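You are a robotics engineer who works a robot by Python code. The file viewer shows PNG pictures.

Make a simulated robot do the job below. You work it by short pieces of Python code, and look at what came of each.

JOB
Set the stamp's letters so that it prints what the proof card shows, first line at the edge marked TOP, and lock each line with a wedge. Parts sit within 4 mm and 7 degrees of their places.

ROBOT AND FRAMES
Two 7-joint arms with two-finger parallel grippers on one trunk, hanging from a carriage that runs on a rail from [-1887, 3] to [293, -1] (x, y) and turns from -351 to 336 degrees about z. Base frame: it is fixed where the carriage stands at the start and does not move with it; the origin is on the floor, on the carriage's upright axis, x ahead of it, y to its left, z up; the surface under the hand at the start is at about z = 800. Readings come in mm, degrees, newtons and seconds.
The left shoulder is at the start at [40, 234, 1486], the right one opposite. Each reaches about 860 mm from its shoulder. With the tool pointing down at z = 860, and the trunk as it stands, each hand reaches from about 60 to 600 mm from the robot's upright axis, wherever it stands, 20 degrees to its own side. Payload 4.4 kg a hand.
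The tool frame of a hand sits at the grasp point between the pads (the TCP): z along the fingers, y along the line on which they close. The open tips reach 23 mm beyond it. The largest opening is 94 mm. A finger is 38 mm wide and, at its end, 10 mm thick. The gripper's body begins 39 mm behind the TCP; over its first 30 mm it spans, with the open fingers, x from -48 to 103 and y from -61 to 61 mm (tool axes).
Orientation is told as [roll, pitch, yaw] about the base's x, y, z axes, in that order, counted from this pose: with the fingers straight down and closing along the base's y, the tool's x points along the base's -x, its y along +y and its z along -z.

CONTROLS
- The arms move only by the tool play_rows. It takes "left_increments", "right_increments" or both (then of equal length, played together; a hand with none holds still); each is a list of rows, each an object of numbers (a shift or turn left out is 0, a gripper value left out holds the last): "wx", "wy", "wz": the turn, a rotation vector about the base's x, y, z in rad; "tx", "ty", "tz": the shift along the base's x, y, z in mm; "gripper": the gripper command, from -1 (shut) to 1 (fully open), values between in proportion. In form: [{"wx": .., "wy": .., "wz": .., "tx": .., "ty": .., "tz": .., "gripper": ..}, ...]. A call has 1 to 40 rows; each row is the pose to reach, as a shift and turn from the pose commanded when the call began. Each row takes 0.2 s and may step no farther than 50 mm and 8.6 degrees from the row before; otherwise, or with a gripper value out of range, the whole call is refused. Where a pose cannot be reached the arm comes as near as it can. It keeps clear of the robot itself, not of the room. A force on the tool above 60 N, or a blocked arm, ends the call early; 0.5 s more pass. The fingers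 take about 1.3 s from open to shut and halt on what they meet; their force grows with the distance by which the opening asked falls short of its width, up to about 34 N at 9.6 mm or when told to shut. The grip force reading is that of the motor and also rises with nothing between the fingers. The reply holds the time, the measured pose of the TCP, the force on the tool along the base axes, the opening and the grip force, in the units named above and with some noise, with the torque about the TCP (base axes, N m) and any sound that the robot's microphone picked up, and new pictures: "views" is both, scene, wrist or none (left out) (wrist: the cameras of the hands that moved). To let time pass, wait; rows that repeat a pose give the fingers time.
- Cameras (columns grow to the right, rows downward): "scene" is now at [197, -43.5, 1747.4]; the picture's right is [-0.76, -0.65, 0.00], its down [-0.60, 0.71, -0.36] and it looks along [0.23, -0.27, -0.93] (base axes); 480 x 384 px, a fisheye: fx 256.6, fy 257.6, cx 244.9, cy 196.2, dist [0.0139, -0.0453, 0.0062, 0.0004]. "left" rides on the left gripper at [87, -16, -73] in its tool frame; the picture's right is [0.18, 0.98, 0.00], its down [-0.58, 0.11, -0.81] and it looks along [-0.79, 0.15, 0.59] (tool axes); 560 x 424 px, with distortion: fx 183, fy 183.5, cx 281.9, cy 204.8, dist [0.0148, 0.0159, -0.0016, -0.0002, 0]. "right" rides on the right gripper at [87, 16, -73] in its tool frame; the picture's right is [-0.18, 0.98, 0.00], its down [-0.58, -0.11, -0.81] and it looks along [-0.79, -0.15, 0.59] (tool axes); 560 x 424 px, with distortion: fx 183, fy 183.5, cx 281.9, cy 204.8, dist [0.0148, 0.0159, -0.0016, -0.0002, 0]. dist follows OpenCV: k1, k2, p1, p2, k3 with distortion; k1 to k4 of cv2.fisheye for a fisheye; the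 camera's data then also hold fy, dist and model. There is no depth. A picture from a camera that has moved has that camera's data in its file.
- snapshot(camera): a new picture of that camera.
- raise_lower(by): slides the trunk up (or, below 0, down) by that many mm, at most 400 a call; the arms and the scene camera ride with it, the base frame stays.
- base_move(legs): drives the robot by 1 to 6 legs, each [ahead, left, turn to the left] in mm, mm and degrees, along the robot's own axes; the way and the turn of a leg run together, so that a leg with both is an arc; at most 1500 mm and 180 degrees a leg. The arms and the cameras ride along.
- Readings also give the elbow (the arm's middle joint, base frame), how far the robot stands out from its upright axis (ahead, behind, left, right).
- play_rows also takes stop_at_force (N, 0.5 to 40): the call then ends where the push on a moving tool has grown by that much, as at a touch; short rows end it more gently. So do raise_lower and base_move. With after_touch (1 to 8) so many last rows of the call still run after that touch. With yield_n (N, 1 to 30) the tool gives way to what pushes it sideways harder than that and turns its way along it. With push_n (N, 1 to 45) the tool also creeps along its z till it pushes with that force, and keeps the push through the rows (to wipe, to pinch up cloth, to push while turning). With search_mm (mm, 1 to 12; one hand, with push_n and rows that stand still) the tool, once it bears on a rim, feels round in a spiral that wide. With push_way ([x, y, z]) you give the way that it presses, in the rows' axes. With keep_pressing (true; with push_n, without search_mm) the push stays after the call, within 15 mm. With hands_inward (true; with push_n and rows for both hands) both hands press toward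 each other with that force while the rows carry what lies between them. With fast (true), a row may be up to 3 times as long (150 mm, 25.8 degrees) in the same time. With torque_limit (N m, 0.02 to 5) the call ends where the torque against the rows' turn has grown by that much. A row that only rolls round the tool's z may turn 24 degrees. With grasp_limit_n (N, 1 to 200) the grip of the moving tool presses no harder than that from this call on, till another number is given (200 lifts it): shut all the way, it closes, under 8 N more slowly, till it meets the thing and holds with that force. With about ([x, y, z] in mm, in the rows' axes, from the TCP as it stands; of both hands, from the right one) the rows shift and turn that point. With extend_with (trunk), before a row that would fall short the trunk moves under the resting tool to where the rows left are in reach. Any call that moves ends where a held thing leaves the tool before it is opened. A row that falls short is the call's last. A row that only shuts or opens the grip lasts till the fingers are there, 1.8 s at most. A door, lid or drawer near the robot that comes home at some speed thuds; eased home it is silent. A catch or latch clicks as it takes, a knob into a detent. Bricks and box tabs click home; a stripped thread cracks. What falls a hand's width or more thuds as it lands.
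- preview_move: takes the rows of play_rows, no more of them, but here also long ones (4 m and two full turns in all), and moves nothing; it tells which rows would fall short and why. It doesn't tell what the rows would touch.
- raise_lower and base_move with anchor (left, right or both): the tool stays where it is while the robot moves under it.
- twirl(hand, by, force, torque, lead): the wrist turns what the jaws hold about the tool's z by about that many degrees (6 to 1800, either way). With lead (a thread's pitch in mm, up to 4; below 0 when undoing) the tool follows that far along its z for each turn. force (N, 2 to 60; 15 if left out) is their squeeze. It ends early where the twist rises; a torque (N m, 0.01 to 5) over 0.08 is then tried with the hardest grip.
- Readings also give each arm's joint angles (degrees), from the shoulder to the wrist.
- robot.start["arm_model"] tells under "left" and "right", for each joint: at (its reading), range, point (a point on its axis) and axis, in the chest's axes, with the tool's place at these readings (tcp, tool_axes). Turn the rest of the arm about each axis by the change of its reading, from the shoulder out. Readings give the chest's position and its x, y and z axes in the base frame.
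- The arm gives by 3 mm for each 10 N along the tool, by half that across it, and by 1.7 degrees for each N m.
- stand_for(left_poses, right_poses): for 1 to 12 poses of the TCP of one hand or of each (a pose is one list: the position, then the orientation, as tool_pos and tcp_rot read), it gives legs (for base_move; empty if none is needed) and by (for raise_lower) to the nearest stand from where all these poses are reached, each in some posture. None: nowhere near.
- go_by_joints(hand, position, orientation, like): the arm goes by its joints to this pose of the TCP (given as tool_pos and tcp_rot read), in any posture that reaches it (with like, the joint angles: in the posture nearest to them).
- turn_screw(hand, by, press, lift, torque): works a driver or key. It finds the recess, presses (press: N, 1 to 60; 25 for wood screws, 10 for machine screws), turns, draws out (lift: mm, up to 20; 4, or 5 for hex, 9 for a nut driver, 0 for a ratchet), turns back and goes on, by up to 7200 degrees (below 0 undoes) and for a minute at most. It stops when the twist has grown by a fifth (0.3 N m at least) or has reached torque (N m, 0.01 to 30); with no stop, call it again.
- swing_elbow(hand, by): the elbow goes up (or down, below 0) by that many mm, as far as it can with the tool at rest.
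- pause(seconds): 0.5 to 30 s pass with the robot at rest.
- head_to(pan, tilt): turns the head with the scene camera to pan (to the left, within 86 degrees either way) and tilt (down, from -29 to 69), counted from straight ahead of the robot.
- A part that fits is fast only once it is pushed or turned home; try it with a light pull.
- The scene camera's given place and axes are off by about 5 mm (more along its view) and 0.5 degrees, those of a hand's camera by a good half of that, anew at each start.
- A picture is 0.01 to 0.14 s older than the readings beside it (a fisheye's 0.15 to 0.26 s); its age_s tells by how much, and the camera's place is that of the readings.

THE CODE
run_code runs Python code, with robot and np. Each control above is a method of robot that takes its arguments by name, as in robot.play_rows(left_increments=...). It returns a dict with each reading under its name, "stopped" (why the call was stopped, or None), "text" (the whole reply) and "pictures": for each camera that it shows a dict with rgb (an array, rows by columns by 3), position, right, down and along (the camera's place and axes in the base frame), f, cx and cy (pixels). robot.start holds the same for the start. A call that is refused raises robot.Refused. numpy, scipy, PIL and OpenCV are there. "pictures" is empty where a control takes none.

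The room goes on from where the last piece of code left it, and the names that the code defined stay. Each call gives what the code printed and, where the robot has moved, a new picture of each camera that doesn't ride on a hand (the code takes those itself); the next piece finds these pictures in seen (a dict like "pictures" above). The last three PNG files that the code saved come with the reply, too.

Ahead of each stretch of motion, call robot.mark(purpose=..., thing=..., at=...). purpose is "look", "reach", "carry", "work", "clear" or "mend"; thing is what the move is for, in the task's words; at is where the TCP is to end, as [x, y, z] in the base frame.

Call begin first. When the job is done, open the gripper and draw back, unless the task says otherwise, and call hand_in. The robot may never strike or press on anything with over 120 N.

Request:
begin()

```text
The code runs in /workdir/runs/start0.
time_s: 0.0
left_tool_pos: [442.8, 70.4, 1168.4]
left_tcp_rot: [-0.1, 0.0, -0.1]
left_contact_force: [-0.2, -0.2, 1.2]
left_ft_torque: [0.0, 0.03, -0.01]
left_grip_width: 94.0
left_grasp_force: 0.2
left_joint angles: [38.8, 18.7, -51.8, 108.3, 45.2, -114.4, 62.5]
left_elbow: [280.0, 331.2, 1215.4]
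right_tool_pos: [484.3, -404.5, 1178.3]
right_tcp_rot: [-0.1, 0.0, 0.0]
right_contact_force: [-0.1, -0.6, 0.7]
right_ft_torque: [-0.03, 0.0, 0.0]
right_grip_width: 94.2
right_grasp_force: 0.0
right_joint angles: [23.0, 38.1, -9.0, 100.4, 43.4, -115.1, 14.9]
right_elbow: [185.7, -464.8, 1223.8]
trunk travel left (down, up): [-623.0, 147.0]
robot x, y, heading: [2.6, 1.3, 0.2]
stands out: [534.0, 94.0, 406.0, 539.0]
chest position: [-0.7, -0.6, 1485.4]
chest axes: [[1.0, 0.0, 0.0], [0.0, 1.0, 0.0], [0.0, 0.0, 1.0]]
head pan, tilt: [-49.6, 68.8]
at 0 s; pictures: scene
```

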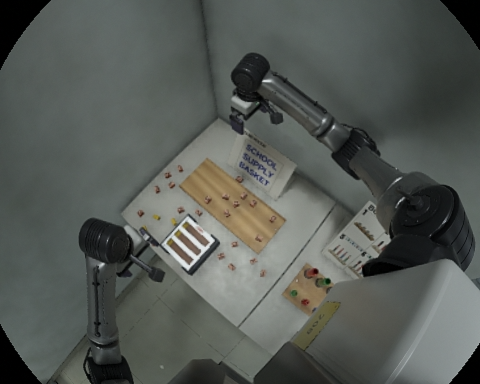

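```python
import cv2, json
from PIL import Image
print(robot.start.keys())
print(robot.start['text'] if 'text' in robot.start else '')
print(robot.start['arm_model'])
P={}
for c in ['scene','left','right']:
    r=robot.snapshot(camera=c)
    p=r['pictures'][c]; P[c]=p
    print(c,{k:v for k,v in p.items() if k!='rgb'})
    im=Image.fromarray(p['rgb']); im=im.resize((im.width*3,im.height*3),Image.BICUBIC); im.save(f'{c}0.png')
```

```text
dict_keys(['stopped', 'text', 'time_s', 'left_tool_pos', 'left_tcp_rot', 'left_contact_force', 'left_ft_torque', 'left_grip_width', 'left_grasp_force', 'left_joint angles', 'left_elbow', 'right_tool_pos', 'right_tcp_rot', 'right_contact_force', 'right_ft_torque', 'right_grip_width', 'right_grasp_force', 'right_joint angles', 'right_elbow', 'trunk travel left (down, up)', 'robot x, y, heading', 'stands out', 'chest position', 'chest axes', 'head pan, tilt', 'pictures', 'arm_model'])
time_s: 0.0
left_tool_pos: [442.8, 70.4, 1168.4]
left_tcp_rot: [-0.1, 0.0, -0.1]
left_contact_force: [-0.2, -0.2, 1.2]
left_ft_torque: [0.0, 0.03, -0.01]
left_grip_width: 94.0
left_grasp_force: 0.2
left_joint angles: [38.8, 18.7, -51.8, 108.3, 45.2, -114.4, 62.5]
left_elbow: [280.0, 331.2, 1215.4]
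right_tool_pos: [484.3, -404.5, 1178.3]
right_tcp_rot: [-0.1, 0.0, 0.0]
right_contact_force: [-0.1, -0.6, 0.7]
right_ft_torque: [-0.03, 0.0, 0.0]
right_grip_width: 94.2
right_grasp_force: 0.0
right_joint angles: [23.0, 38.1, -9.0, 100.4, 43.4, -115.1, 14.9]
right_elbow: [185.7, -464.8, 1223.8]
trunk travel left (down, up): [-623.0, 147.0]
robot x, y, heading: [2.6, 1.3, 0.2]
stands out: [534.0, 94.0, 406.0, 539.0]
chest position: [-0.7, -0.6, 1485.4]
chest axes: [[1.0, 0.0, 0.0], [0.0, 1.0, 0.0], [0.0, 0.0, 1.0]]
head pan, tilt: [-49.6, 68.8]
{'left': {'at': [38.78, 18.67, -51.8, 108.29, 45.24, -114.42, 62.46], 'range': [[-66.0, 170.0], [-23.0, 147.0], [-147.0, 147.0], [2.0, 144.0], [-164.0, 164.0], [-115.0, 115.0], [-172.0, 172.0]], 'point': [[40.0, 161.4, 0.0], [40.0, 234.4, 0.0], [106.7, 270.3, -83.0], [282.2, 331.0, -270.6], [350.0, 249.1, -247.6], [443.2, 70.4, -156.1], [443.2, 70.4, -211.1]], 'axis': [[0.0, -1.0, 0.0], [0.7795, 0.0, 0.6263], [-0.5934, -0.3201, 0.7385], [-0.4886, -0.5859, -0.6465], [-0.4212, 0.8073, -0.4133], [-0.8866, -0.4626, 0.0], [0.0001, -0.0001, 1.0]], 'slides': [False, False, False, False, False, False, False], 'tcp': [443.2, 70.4, -318.1], 'tool_axes': [[-1.0, -0.0002, 0.0001], [-0.0002, 1.0, 0.0001], [-0.0001, 0.0001, -1.0]]}, 'right': {'at': [23.02, 38.09, -8.98, 100.39, 43.36, -115.07, 14.86], 'range': [[-66.0, 170.0], [-23.0, 147.0], [-147.0, 147.0], [2.0, 144.0], [-164.0, 164.0], [-115.0, 115.0], [-172.0, 172.0]], 'point': [[40.0, -161.4, 0.0], [40.0, -234.3, 0.0], [74.6, -303.7, -81.4], [184.9, -461.6, -261.9], [290.9, -455.7, -238.4], [484.7, -404.3, -144.7], [484.7, -404.3, -199.7]], 'axis': [[0.0, -1.0, 0.0], [-0.9203, 0.0, -0.3911], [0.3078, -0.6169, -0.7243], [-0.0947, -0.7774, 0.6219], [0.8756, 0.2321, 0.4235], [0.2562, -0.9666,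 -0.0001], [-0.0002, 0.0, -1.0]], 'slides': [False, False, False, False, False, False, False], 'tcp': [484.7, -404.3, -306.7], 'tool_axes': [[-1.0, 0.0002, 0.0002], [0.0002, 1.0, 0.0], [-0.0002, 0.0, -1.0]]}}
scene {'position': array([ 197. ,  -43.5, 1747.4]), 'right': array([-0.7616, -0.6481,  0.    ]), 'down': array([-0.6044,  0.7102, -0.361 ]), 'along': array([ 0.234 , -0.2749, -0.9326]), 'f': 256.6, 'cx': 244.9, 'cy': 196.2, 'fy': 257.6, 'dist': array([ 0.0139, -0.0453,  0.0062,  0.0004]), 'model': 'fisheye', 'age_s': 0.208}
left {'position': array([ 355.8,   54.2, 1241.1]), 'right': array([-0.1842,  0.9829,  0.002 ]), 'down': array([0.5808, 0.1071, 0.807 ]), 'along': array([ 0.7929,  0.1499, -0.5906]), 'f': 183.0, 'cx': 281.9, 'cy': 204.8, 'fy': 183.5, 'dist': array([ 0.0148,  0.0159, -0.0016, -0.0002,  0.    ]), 'model': 'radial', 'age_s': 0.032}
right {'position': array([ 398.7, -389. , 1252.5]), 'right': array([ 0.184 ,  0.983 , -0.0016]), 'down': array([ 0.5821, -0.1077,  0.806 ]), 'along': array([ 0.792 , -0.1493, -0.592 ]), 'f': 183.0, 'cx': 281.9, 'cy': 204.8, 'fy': 183.5, 'dist': array([ 0.0148,  0.0159, -0.0016, -0.0002,  0.    ]), 'model': 'radial', 'age_s': 0.024}
at 0 s; pictures: scene0.png, left0.png, right0.png
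```

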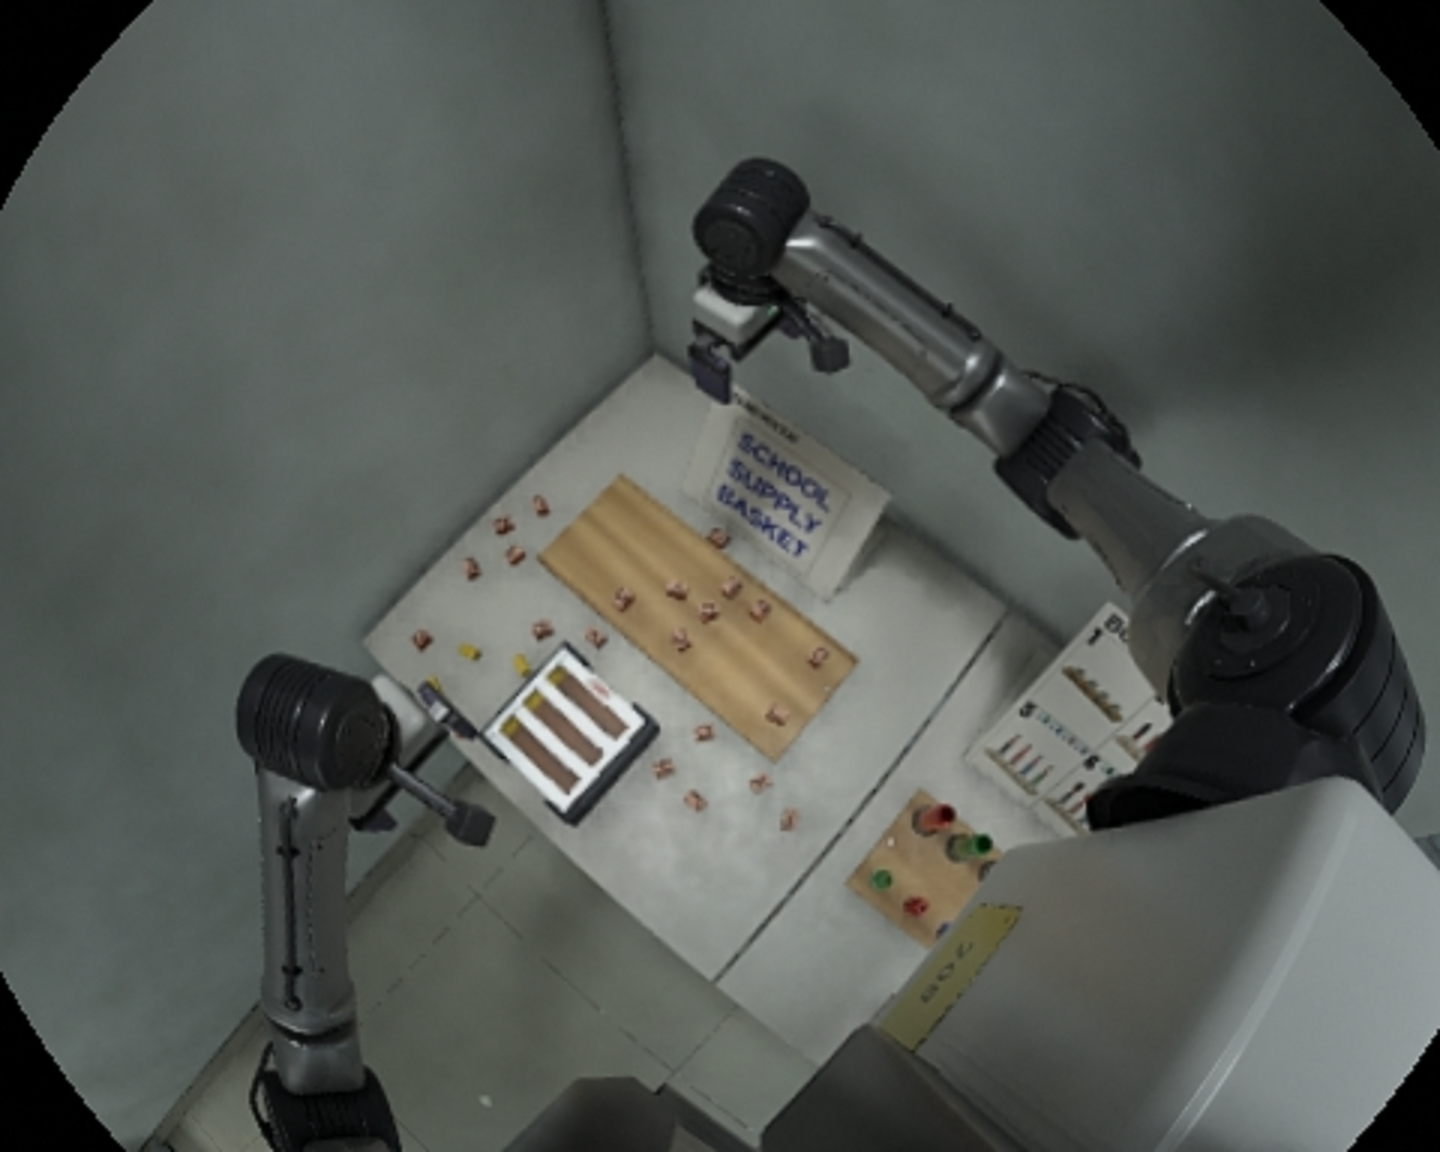

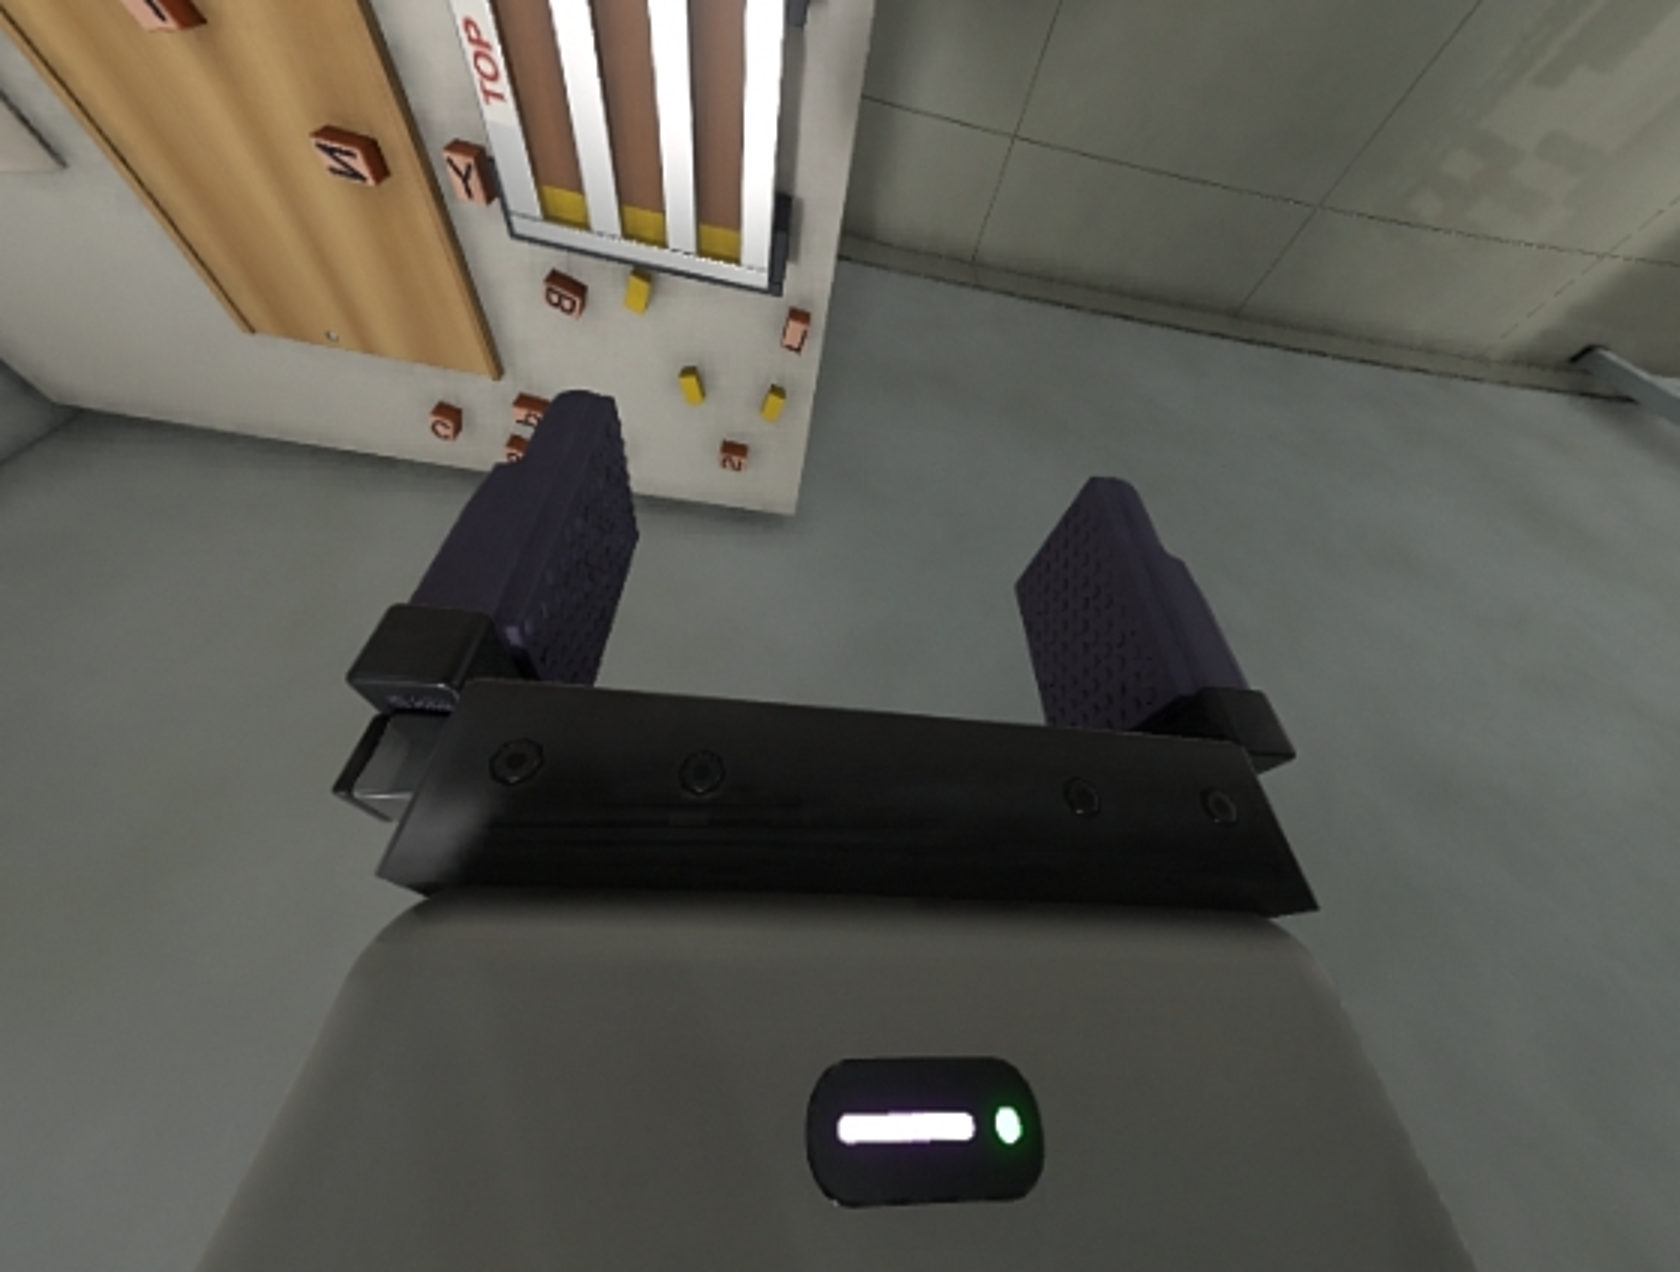

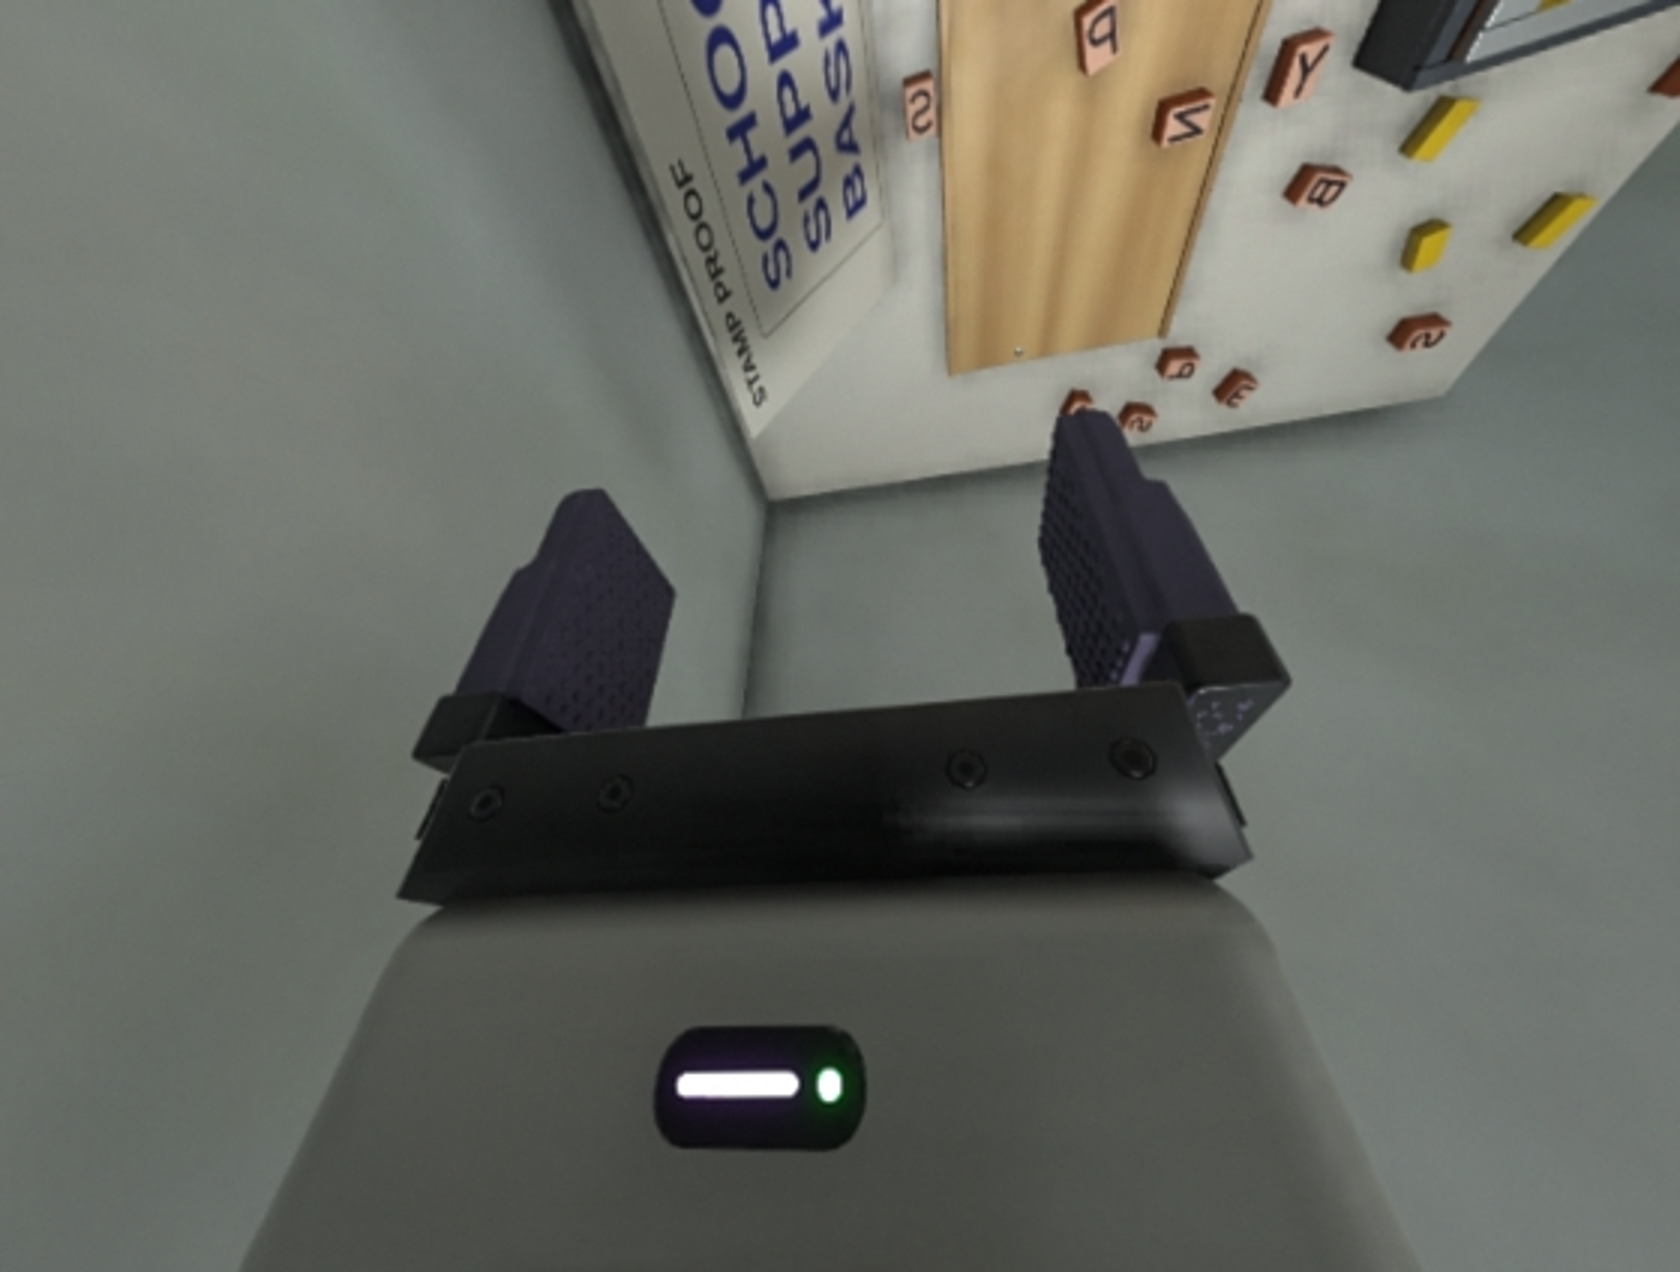

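```python
from scipy.spatial.transform import Rotation as Rot
def camR(p): 
    R=np.array([p['right'],p['down'],p['along']],float)
    u,s,vt=np.linalg.svd(R); return u@vt
def proj(p,X):
    X=np.asarray(X,float); sh=X.shape[:-1]; X=X.reshape(-1,3)
    c=(X-np.asarray(p['position']))@camR(p).T
    d=p['dist']
    if p['model']=='fisheye':
        r=np.hypot(c[:,0],c[:,1]); th=np.arctan2(r,c[:,2])
        td=th*(1+d[0]*th**2+d[1]*th**4+d[2]*th**6+d[3]*th**8)
        x=c[:,0]/np.maximum(r,1e-9)*td; y=c[:,1]/np.maximum(r,1e-9)*td
    else:
        z=np.where(c[:,2]>1,c[:,2],np.nan)
        a=c[:,0]/z;b=c[:,1]/z;r2=a*a+b*b
        k=1+d[0]*r2+d[1]*r2**2+d[4]*r2**3
        x=a*k+2*d[2]*a*b+d[3]*(r2+2*a*a); y=b*k+d[2]*(r2+2*b*b)+2*d[3]*a*b
    return np.stack([x*p['f']+p['cx'],y*p['fy']+p['cy']],-1).reshape(sh+(2,))
def ray(p,uv):
    uv=np.asarray(uv,float).reshape(-1,1,2)
    K=np.array([[p['f'],0,p['cx']],[0,p['fy'],p['cy']],[0,0,1.]])
    if p['model']=='fisheye': n=cv2.fisheye.undistortPoints(uv,K,np.array(p['dist'],float))
    else: n=cv2.undistortPointsIter(uv,K,np.array(p['dist'],float),None,None,(3,100,1e-9))
    n=n.reshape(-1,2); d=np.c_[n,np.ones(len(n))]@camR(p)
    return d/np.linalg.norm(d,axis=1,keepdims=True)
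def hit(p,uv,z):
    d=ray(p,uv); o=np.asarray(p['position']); return o+d*((z-o[2])/d[:,2:3])
def tri(obs):
    A=np.zeros((3,3));b=np.zeros(3)
    for p,uv in obs:
        d=ray(p,uv)[0];M=np.eye(3)-np.outer(d,d);A+=M;b+=M@p['position']
    X=np.linalg.solve(A,b)
    return X,[np.round(proj(p,X)-uv,1) for p,uv in obs]
def ortho(p,z,x0,x1,y0,y1,s=2,grid=50,rgb=None):
    # picture: right = +x, up = +y
    xs=np.arange(x0,x1,1/s);ys=np.arange(y1,y0,-1/s)
    X,Y=np.meshgrid(xs,ys);uv=proj(p,np.stack([X,Y,np.full_like(X,z)],-1))
    uv=np.nan_to_num(uv,nan=-100).astype(np.float32)
    im=cv2.remap(p['rgb'] if rgb is None else rgb,uv[...,0],uv[...,1],cv2.INTER_CUBIC)
    im=np.ascontiguousarray(im.clip(0,255).astype(np.uint8))
    if grid:
        for gx in np.arange(np.ceil(x0/grid)*grid,x1,grid):
            cv2.putText(im,str(int(gx)),(int((gx-x0)*s)+2,12),0,0.4,(0,255,255),1)
            for gy in np.arange(np.ceil(y0/grid)*grid,y1,grid):
                cv2.drawMarker(im,(int(round((gx-x0)*s)),int(round((y1-gy)*s))),(0,255,255),cv2.MARKER_CROSS,7,1)
        for gy in np.arange(np.ceil(y0/grid)*grid,y1,grid):
            cv2.putText(im,str(int(gy)),(2,int((y1-gy)*s)-2),0,0.4,(0,255,255),1)
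    return im
def save(im,n): Image.fromarray(im).save(n)
def snap(c,n=1):
    ps=[robot.snapshot(camera=c)['pictures'][c] for i in range(n)]
    p=dict(ps[-1]); 
    if n>1:
        p['rgb']=np.mean([q['rgb'].astype(np.float32) for q in ps],0).round().astype(np.uint8)
        for k in ['position','right','down','along']: p[k]=np.mean([q[k] for q in ps],0)
    return p
P={c:snap(c,6) for c in ['scene','left','right']}
P0=dict(P)
for c in P: save(ortho(P[c],815,-100,850,-650,150,1.6),c+'_o.png')
```

```text
at 0 s; pictures: scene_o.png, left_o.png, right_o.png
```

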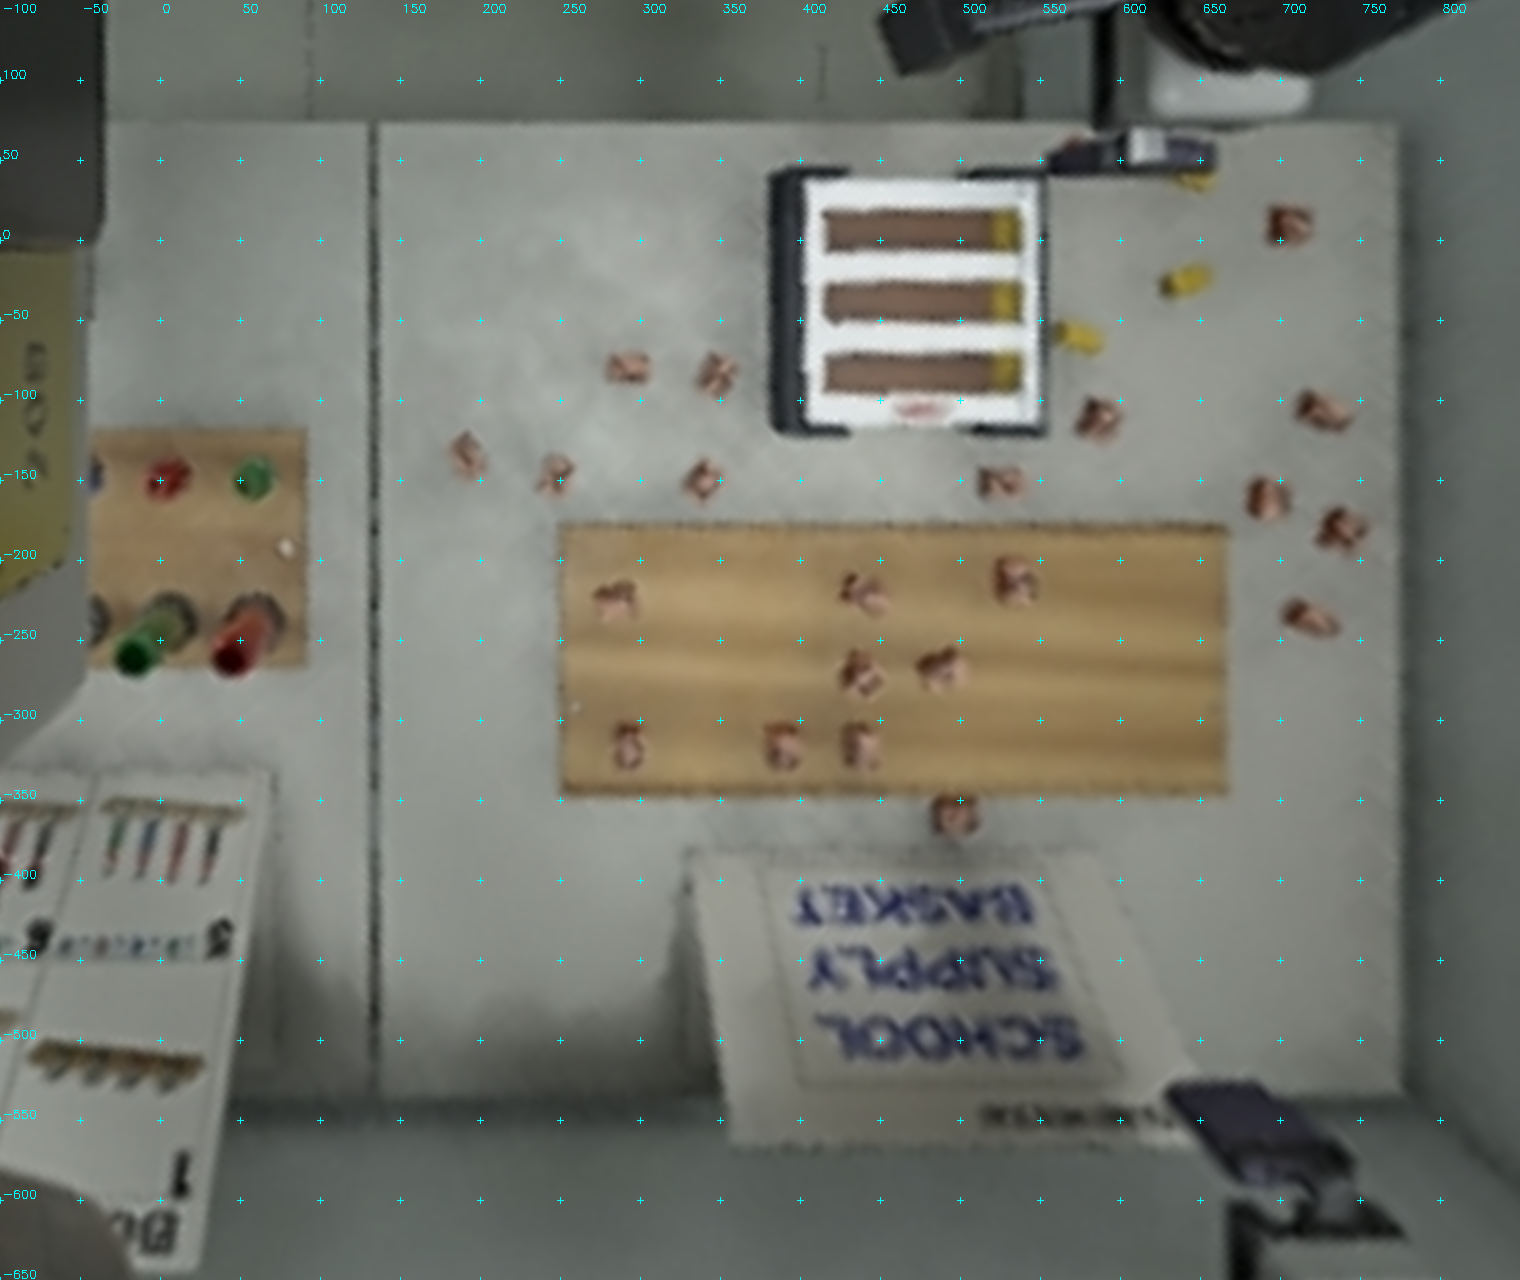

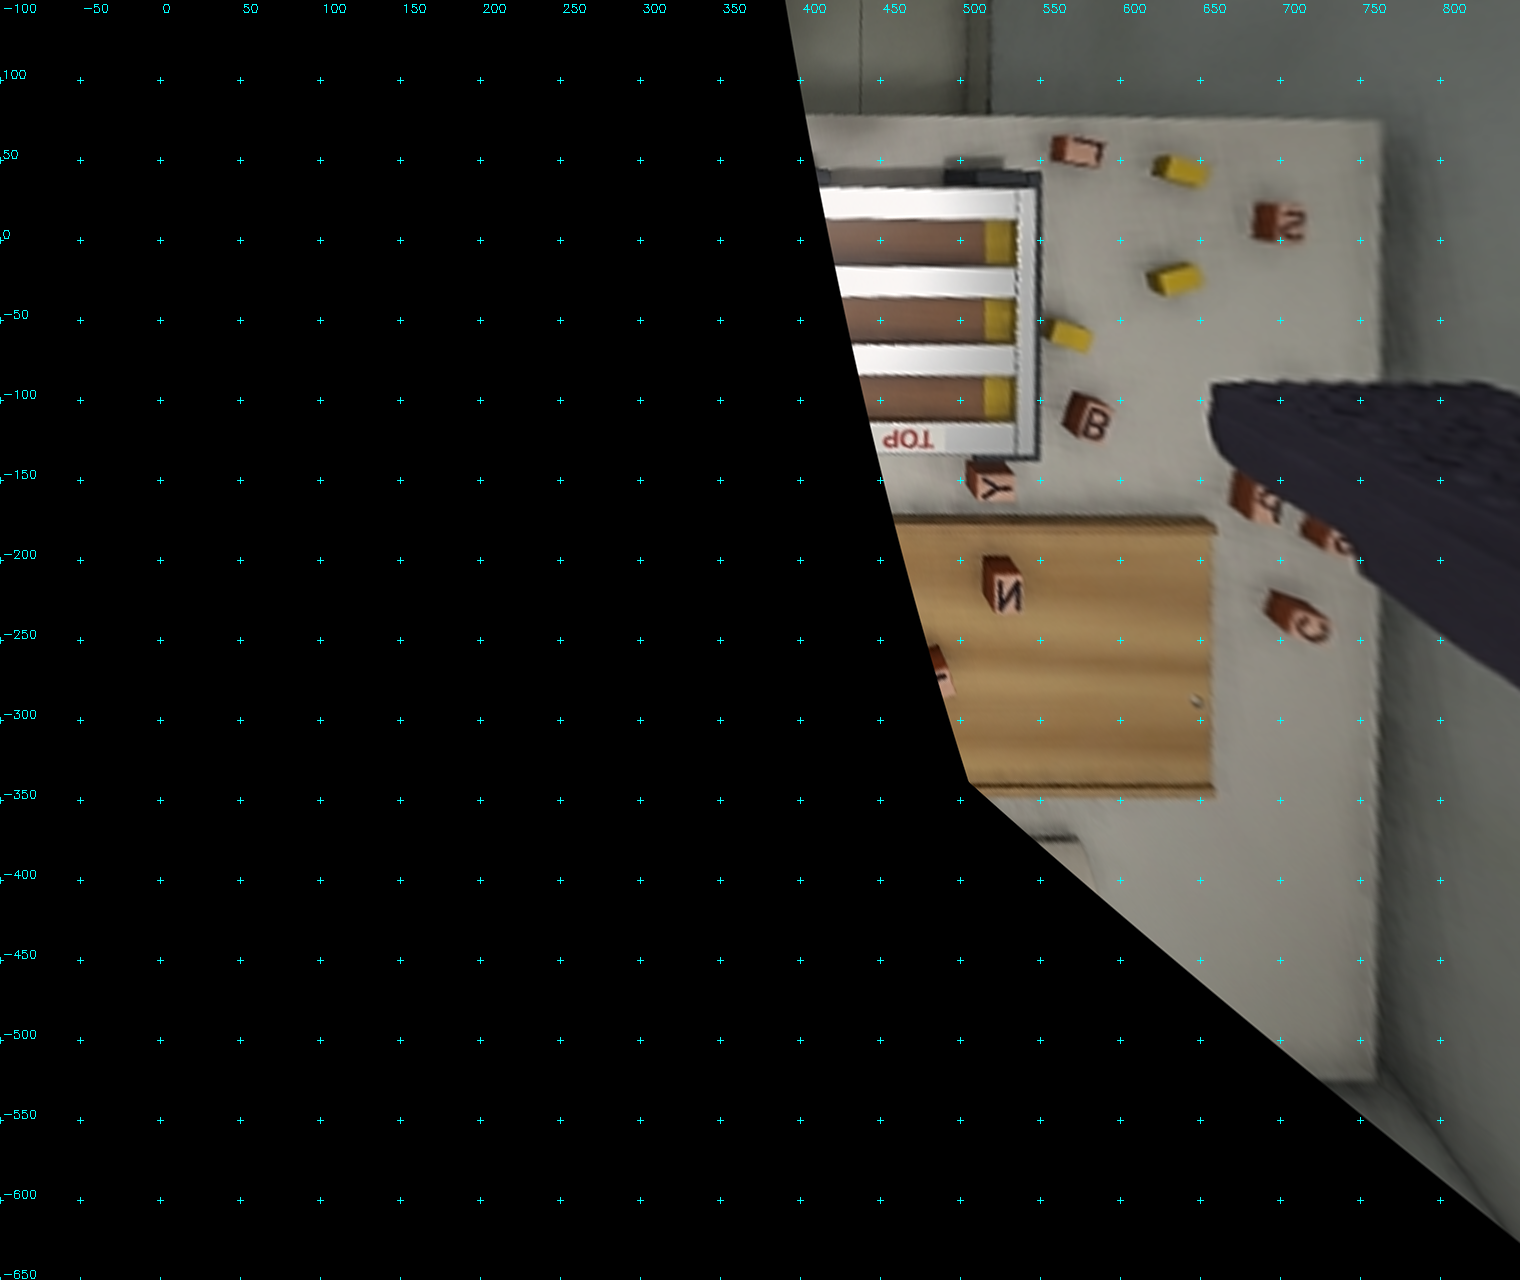

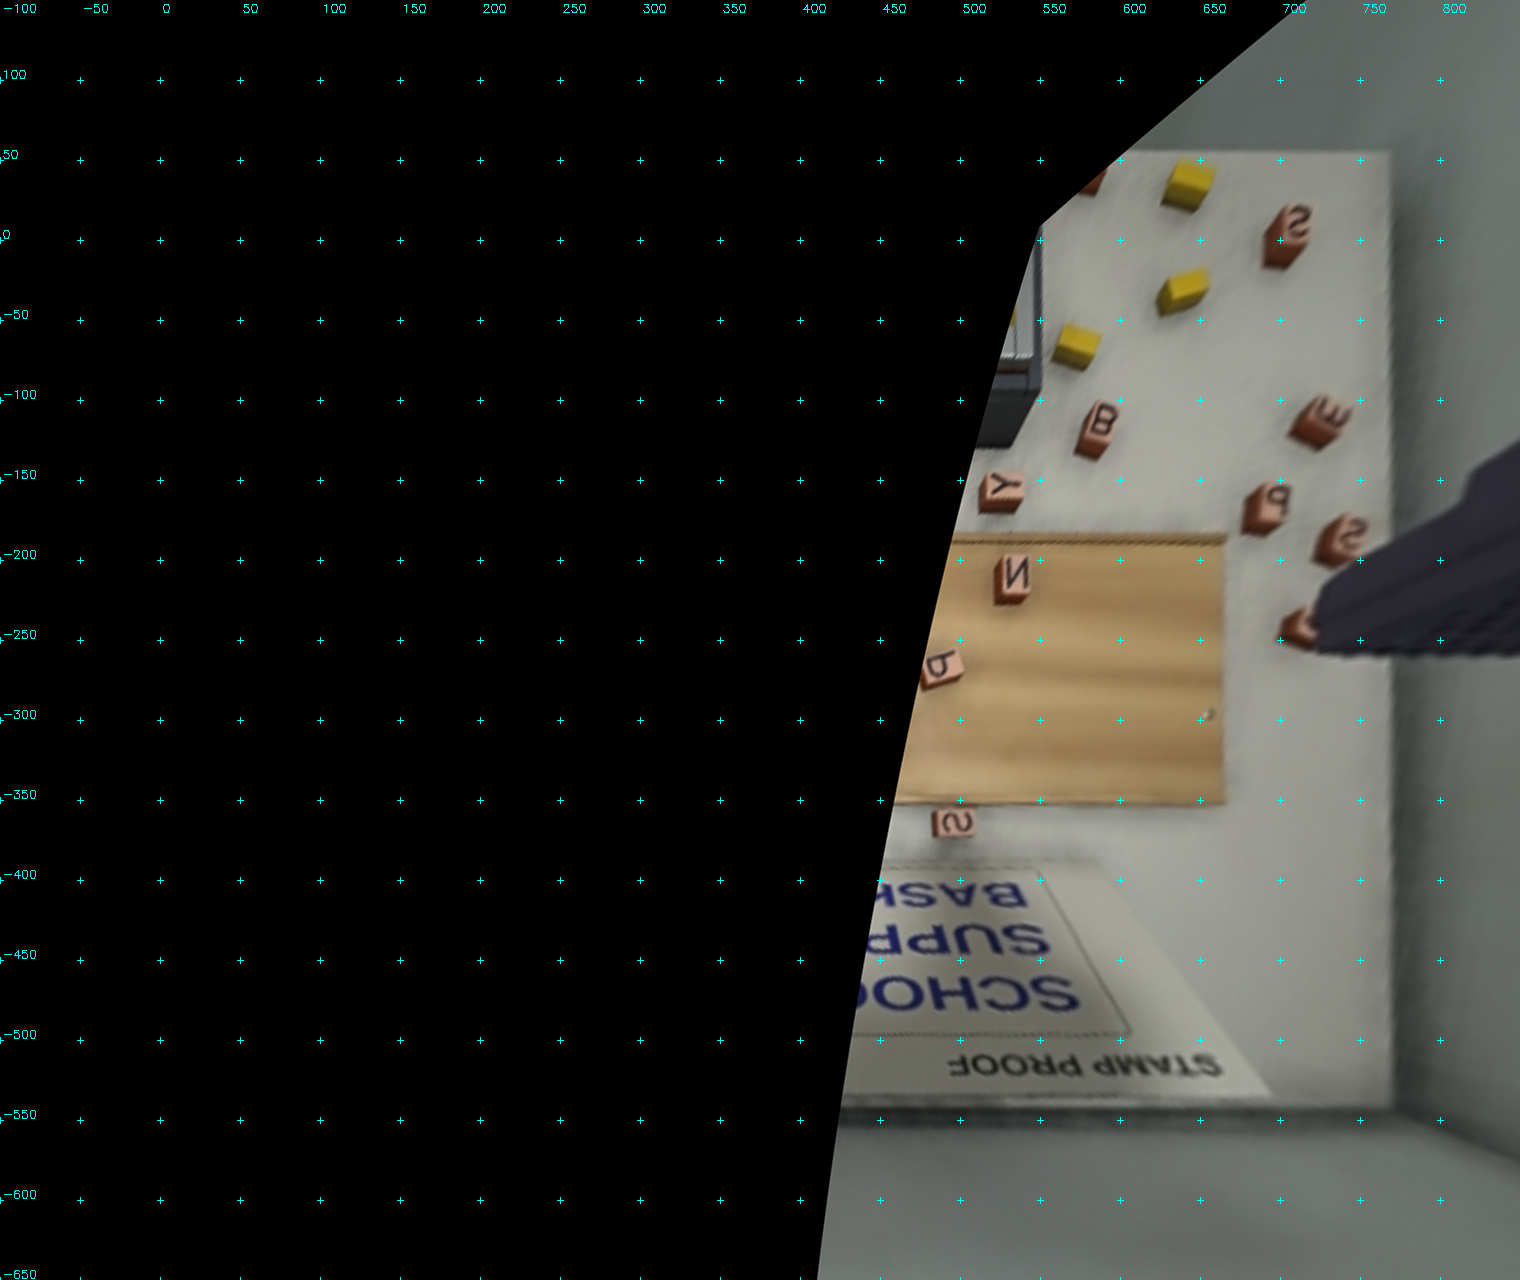

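```python
import time
def crop(p,u0,v0,u1,v1,s=6,step=10,rgb=None):
    im=(p['rgb'] if rgb is None else rgb)
    M=np.array([[s,0,-u0*s],[0,s,-v0*s]],float)
    o=cv2.warpAffine(im,M,(int((u1-u0)*s),int((v1-v0)*s)),flags=cv2.INTER_CUBIC)
    if step:
        for u in range(int(np.ceil(u0/step)*step),int(u1),step):
            cv2.line(o,(int((u-u0)*s),0),(int((u-u0)*s),8),(0,255,255),1); cv2.putText(o,str(u),(int((u-u0)*s)-10,20),0,0.35,(0,255,255),1)
        for v in range(int(np.ceil(v0/step)*step),int(v1),step):
            cv2.line(o,(0,int((v-v0)*s)),(8,int((v-v0)*s)),(0,255,255),1); cv2.putText(o,str(v),(10,int((v-v0)*s)+4),0,0.35,(0,255,255),1)
    return o
save(crop(P0['left'],90,0,320,190,6),'a.png')
save(crop(P0['right'],280,0,560,170,6),'b.png')
save(crop(P0['scene'],110,100,310,290,7),'c.png')
```

```text
at 0 s; pictures: a.png, b.png, c.png
```

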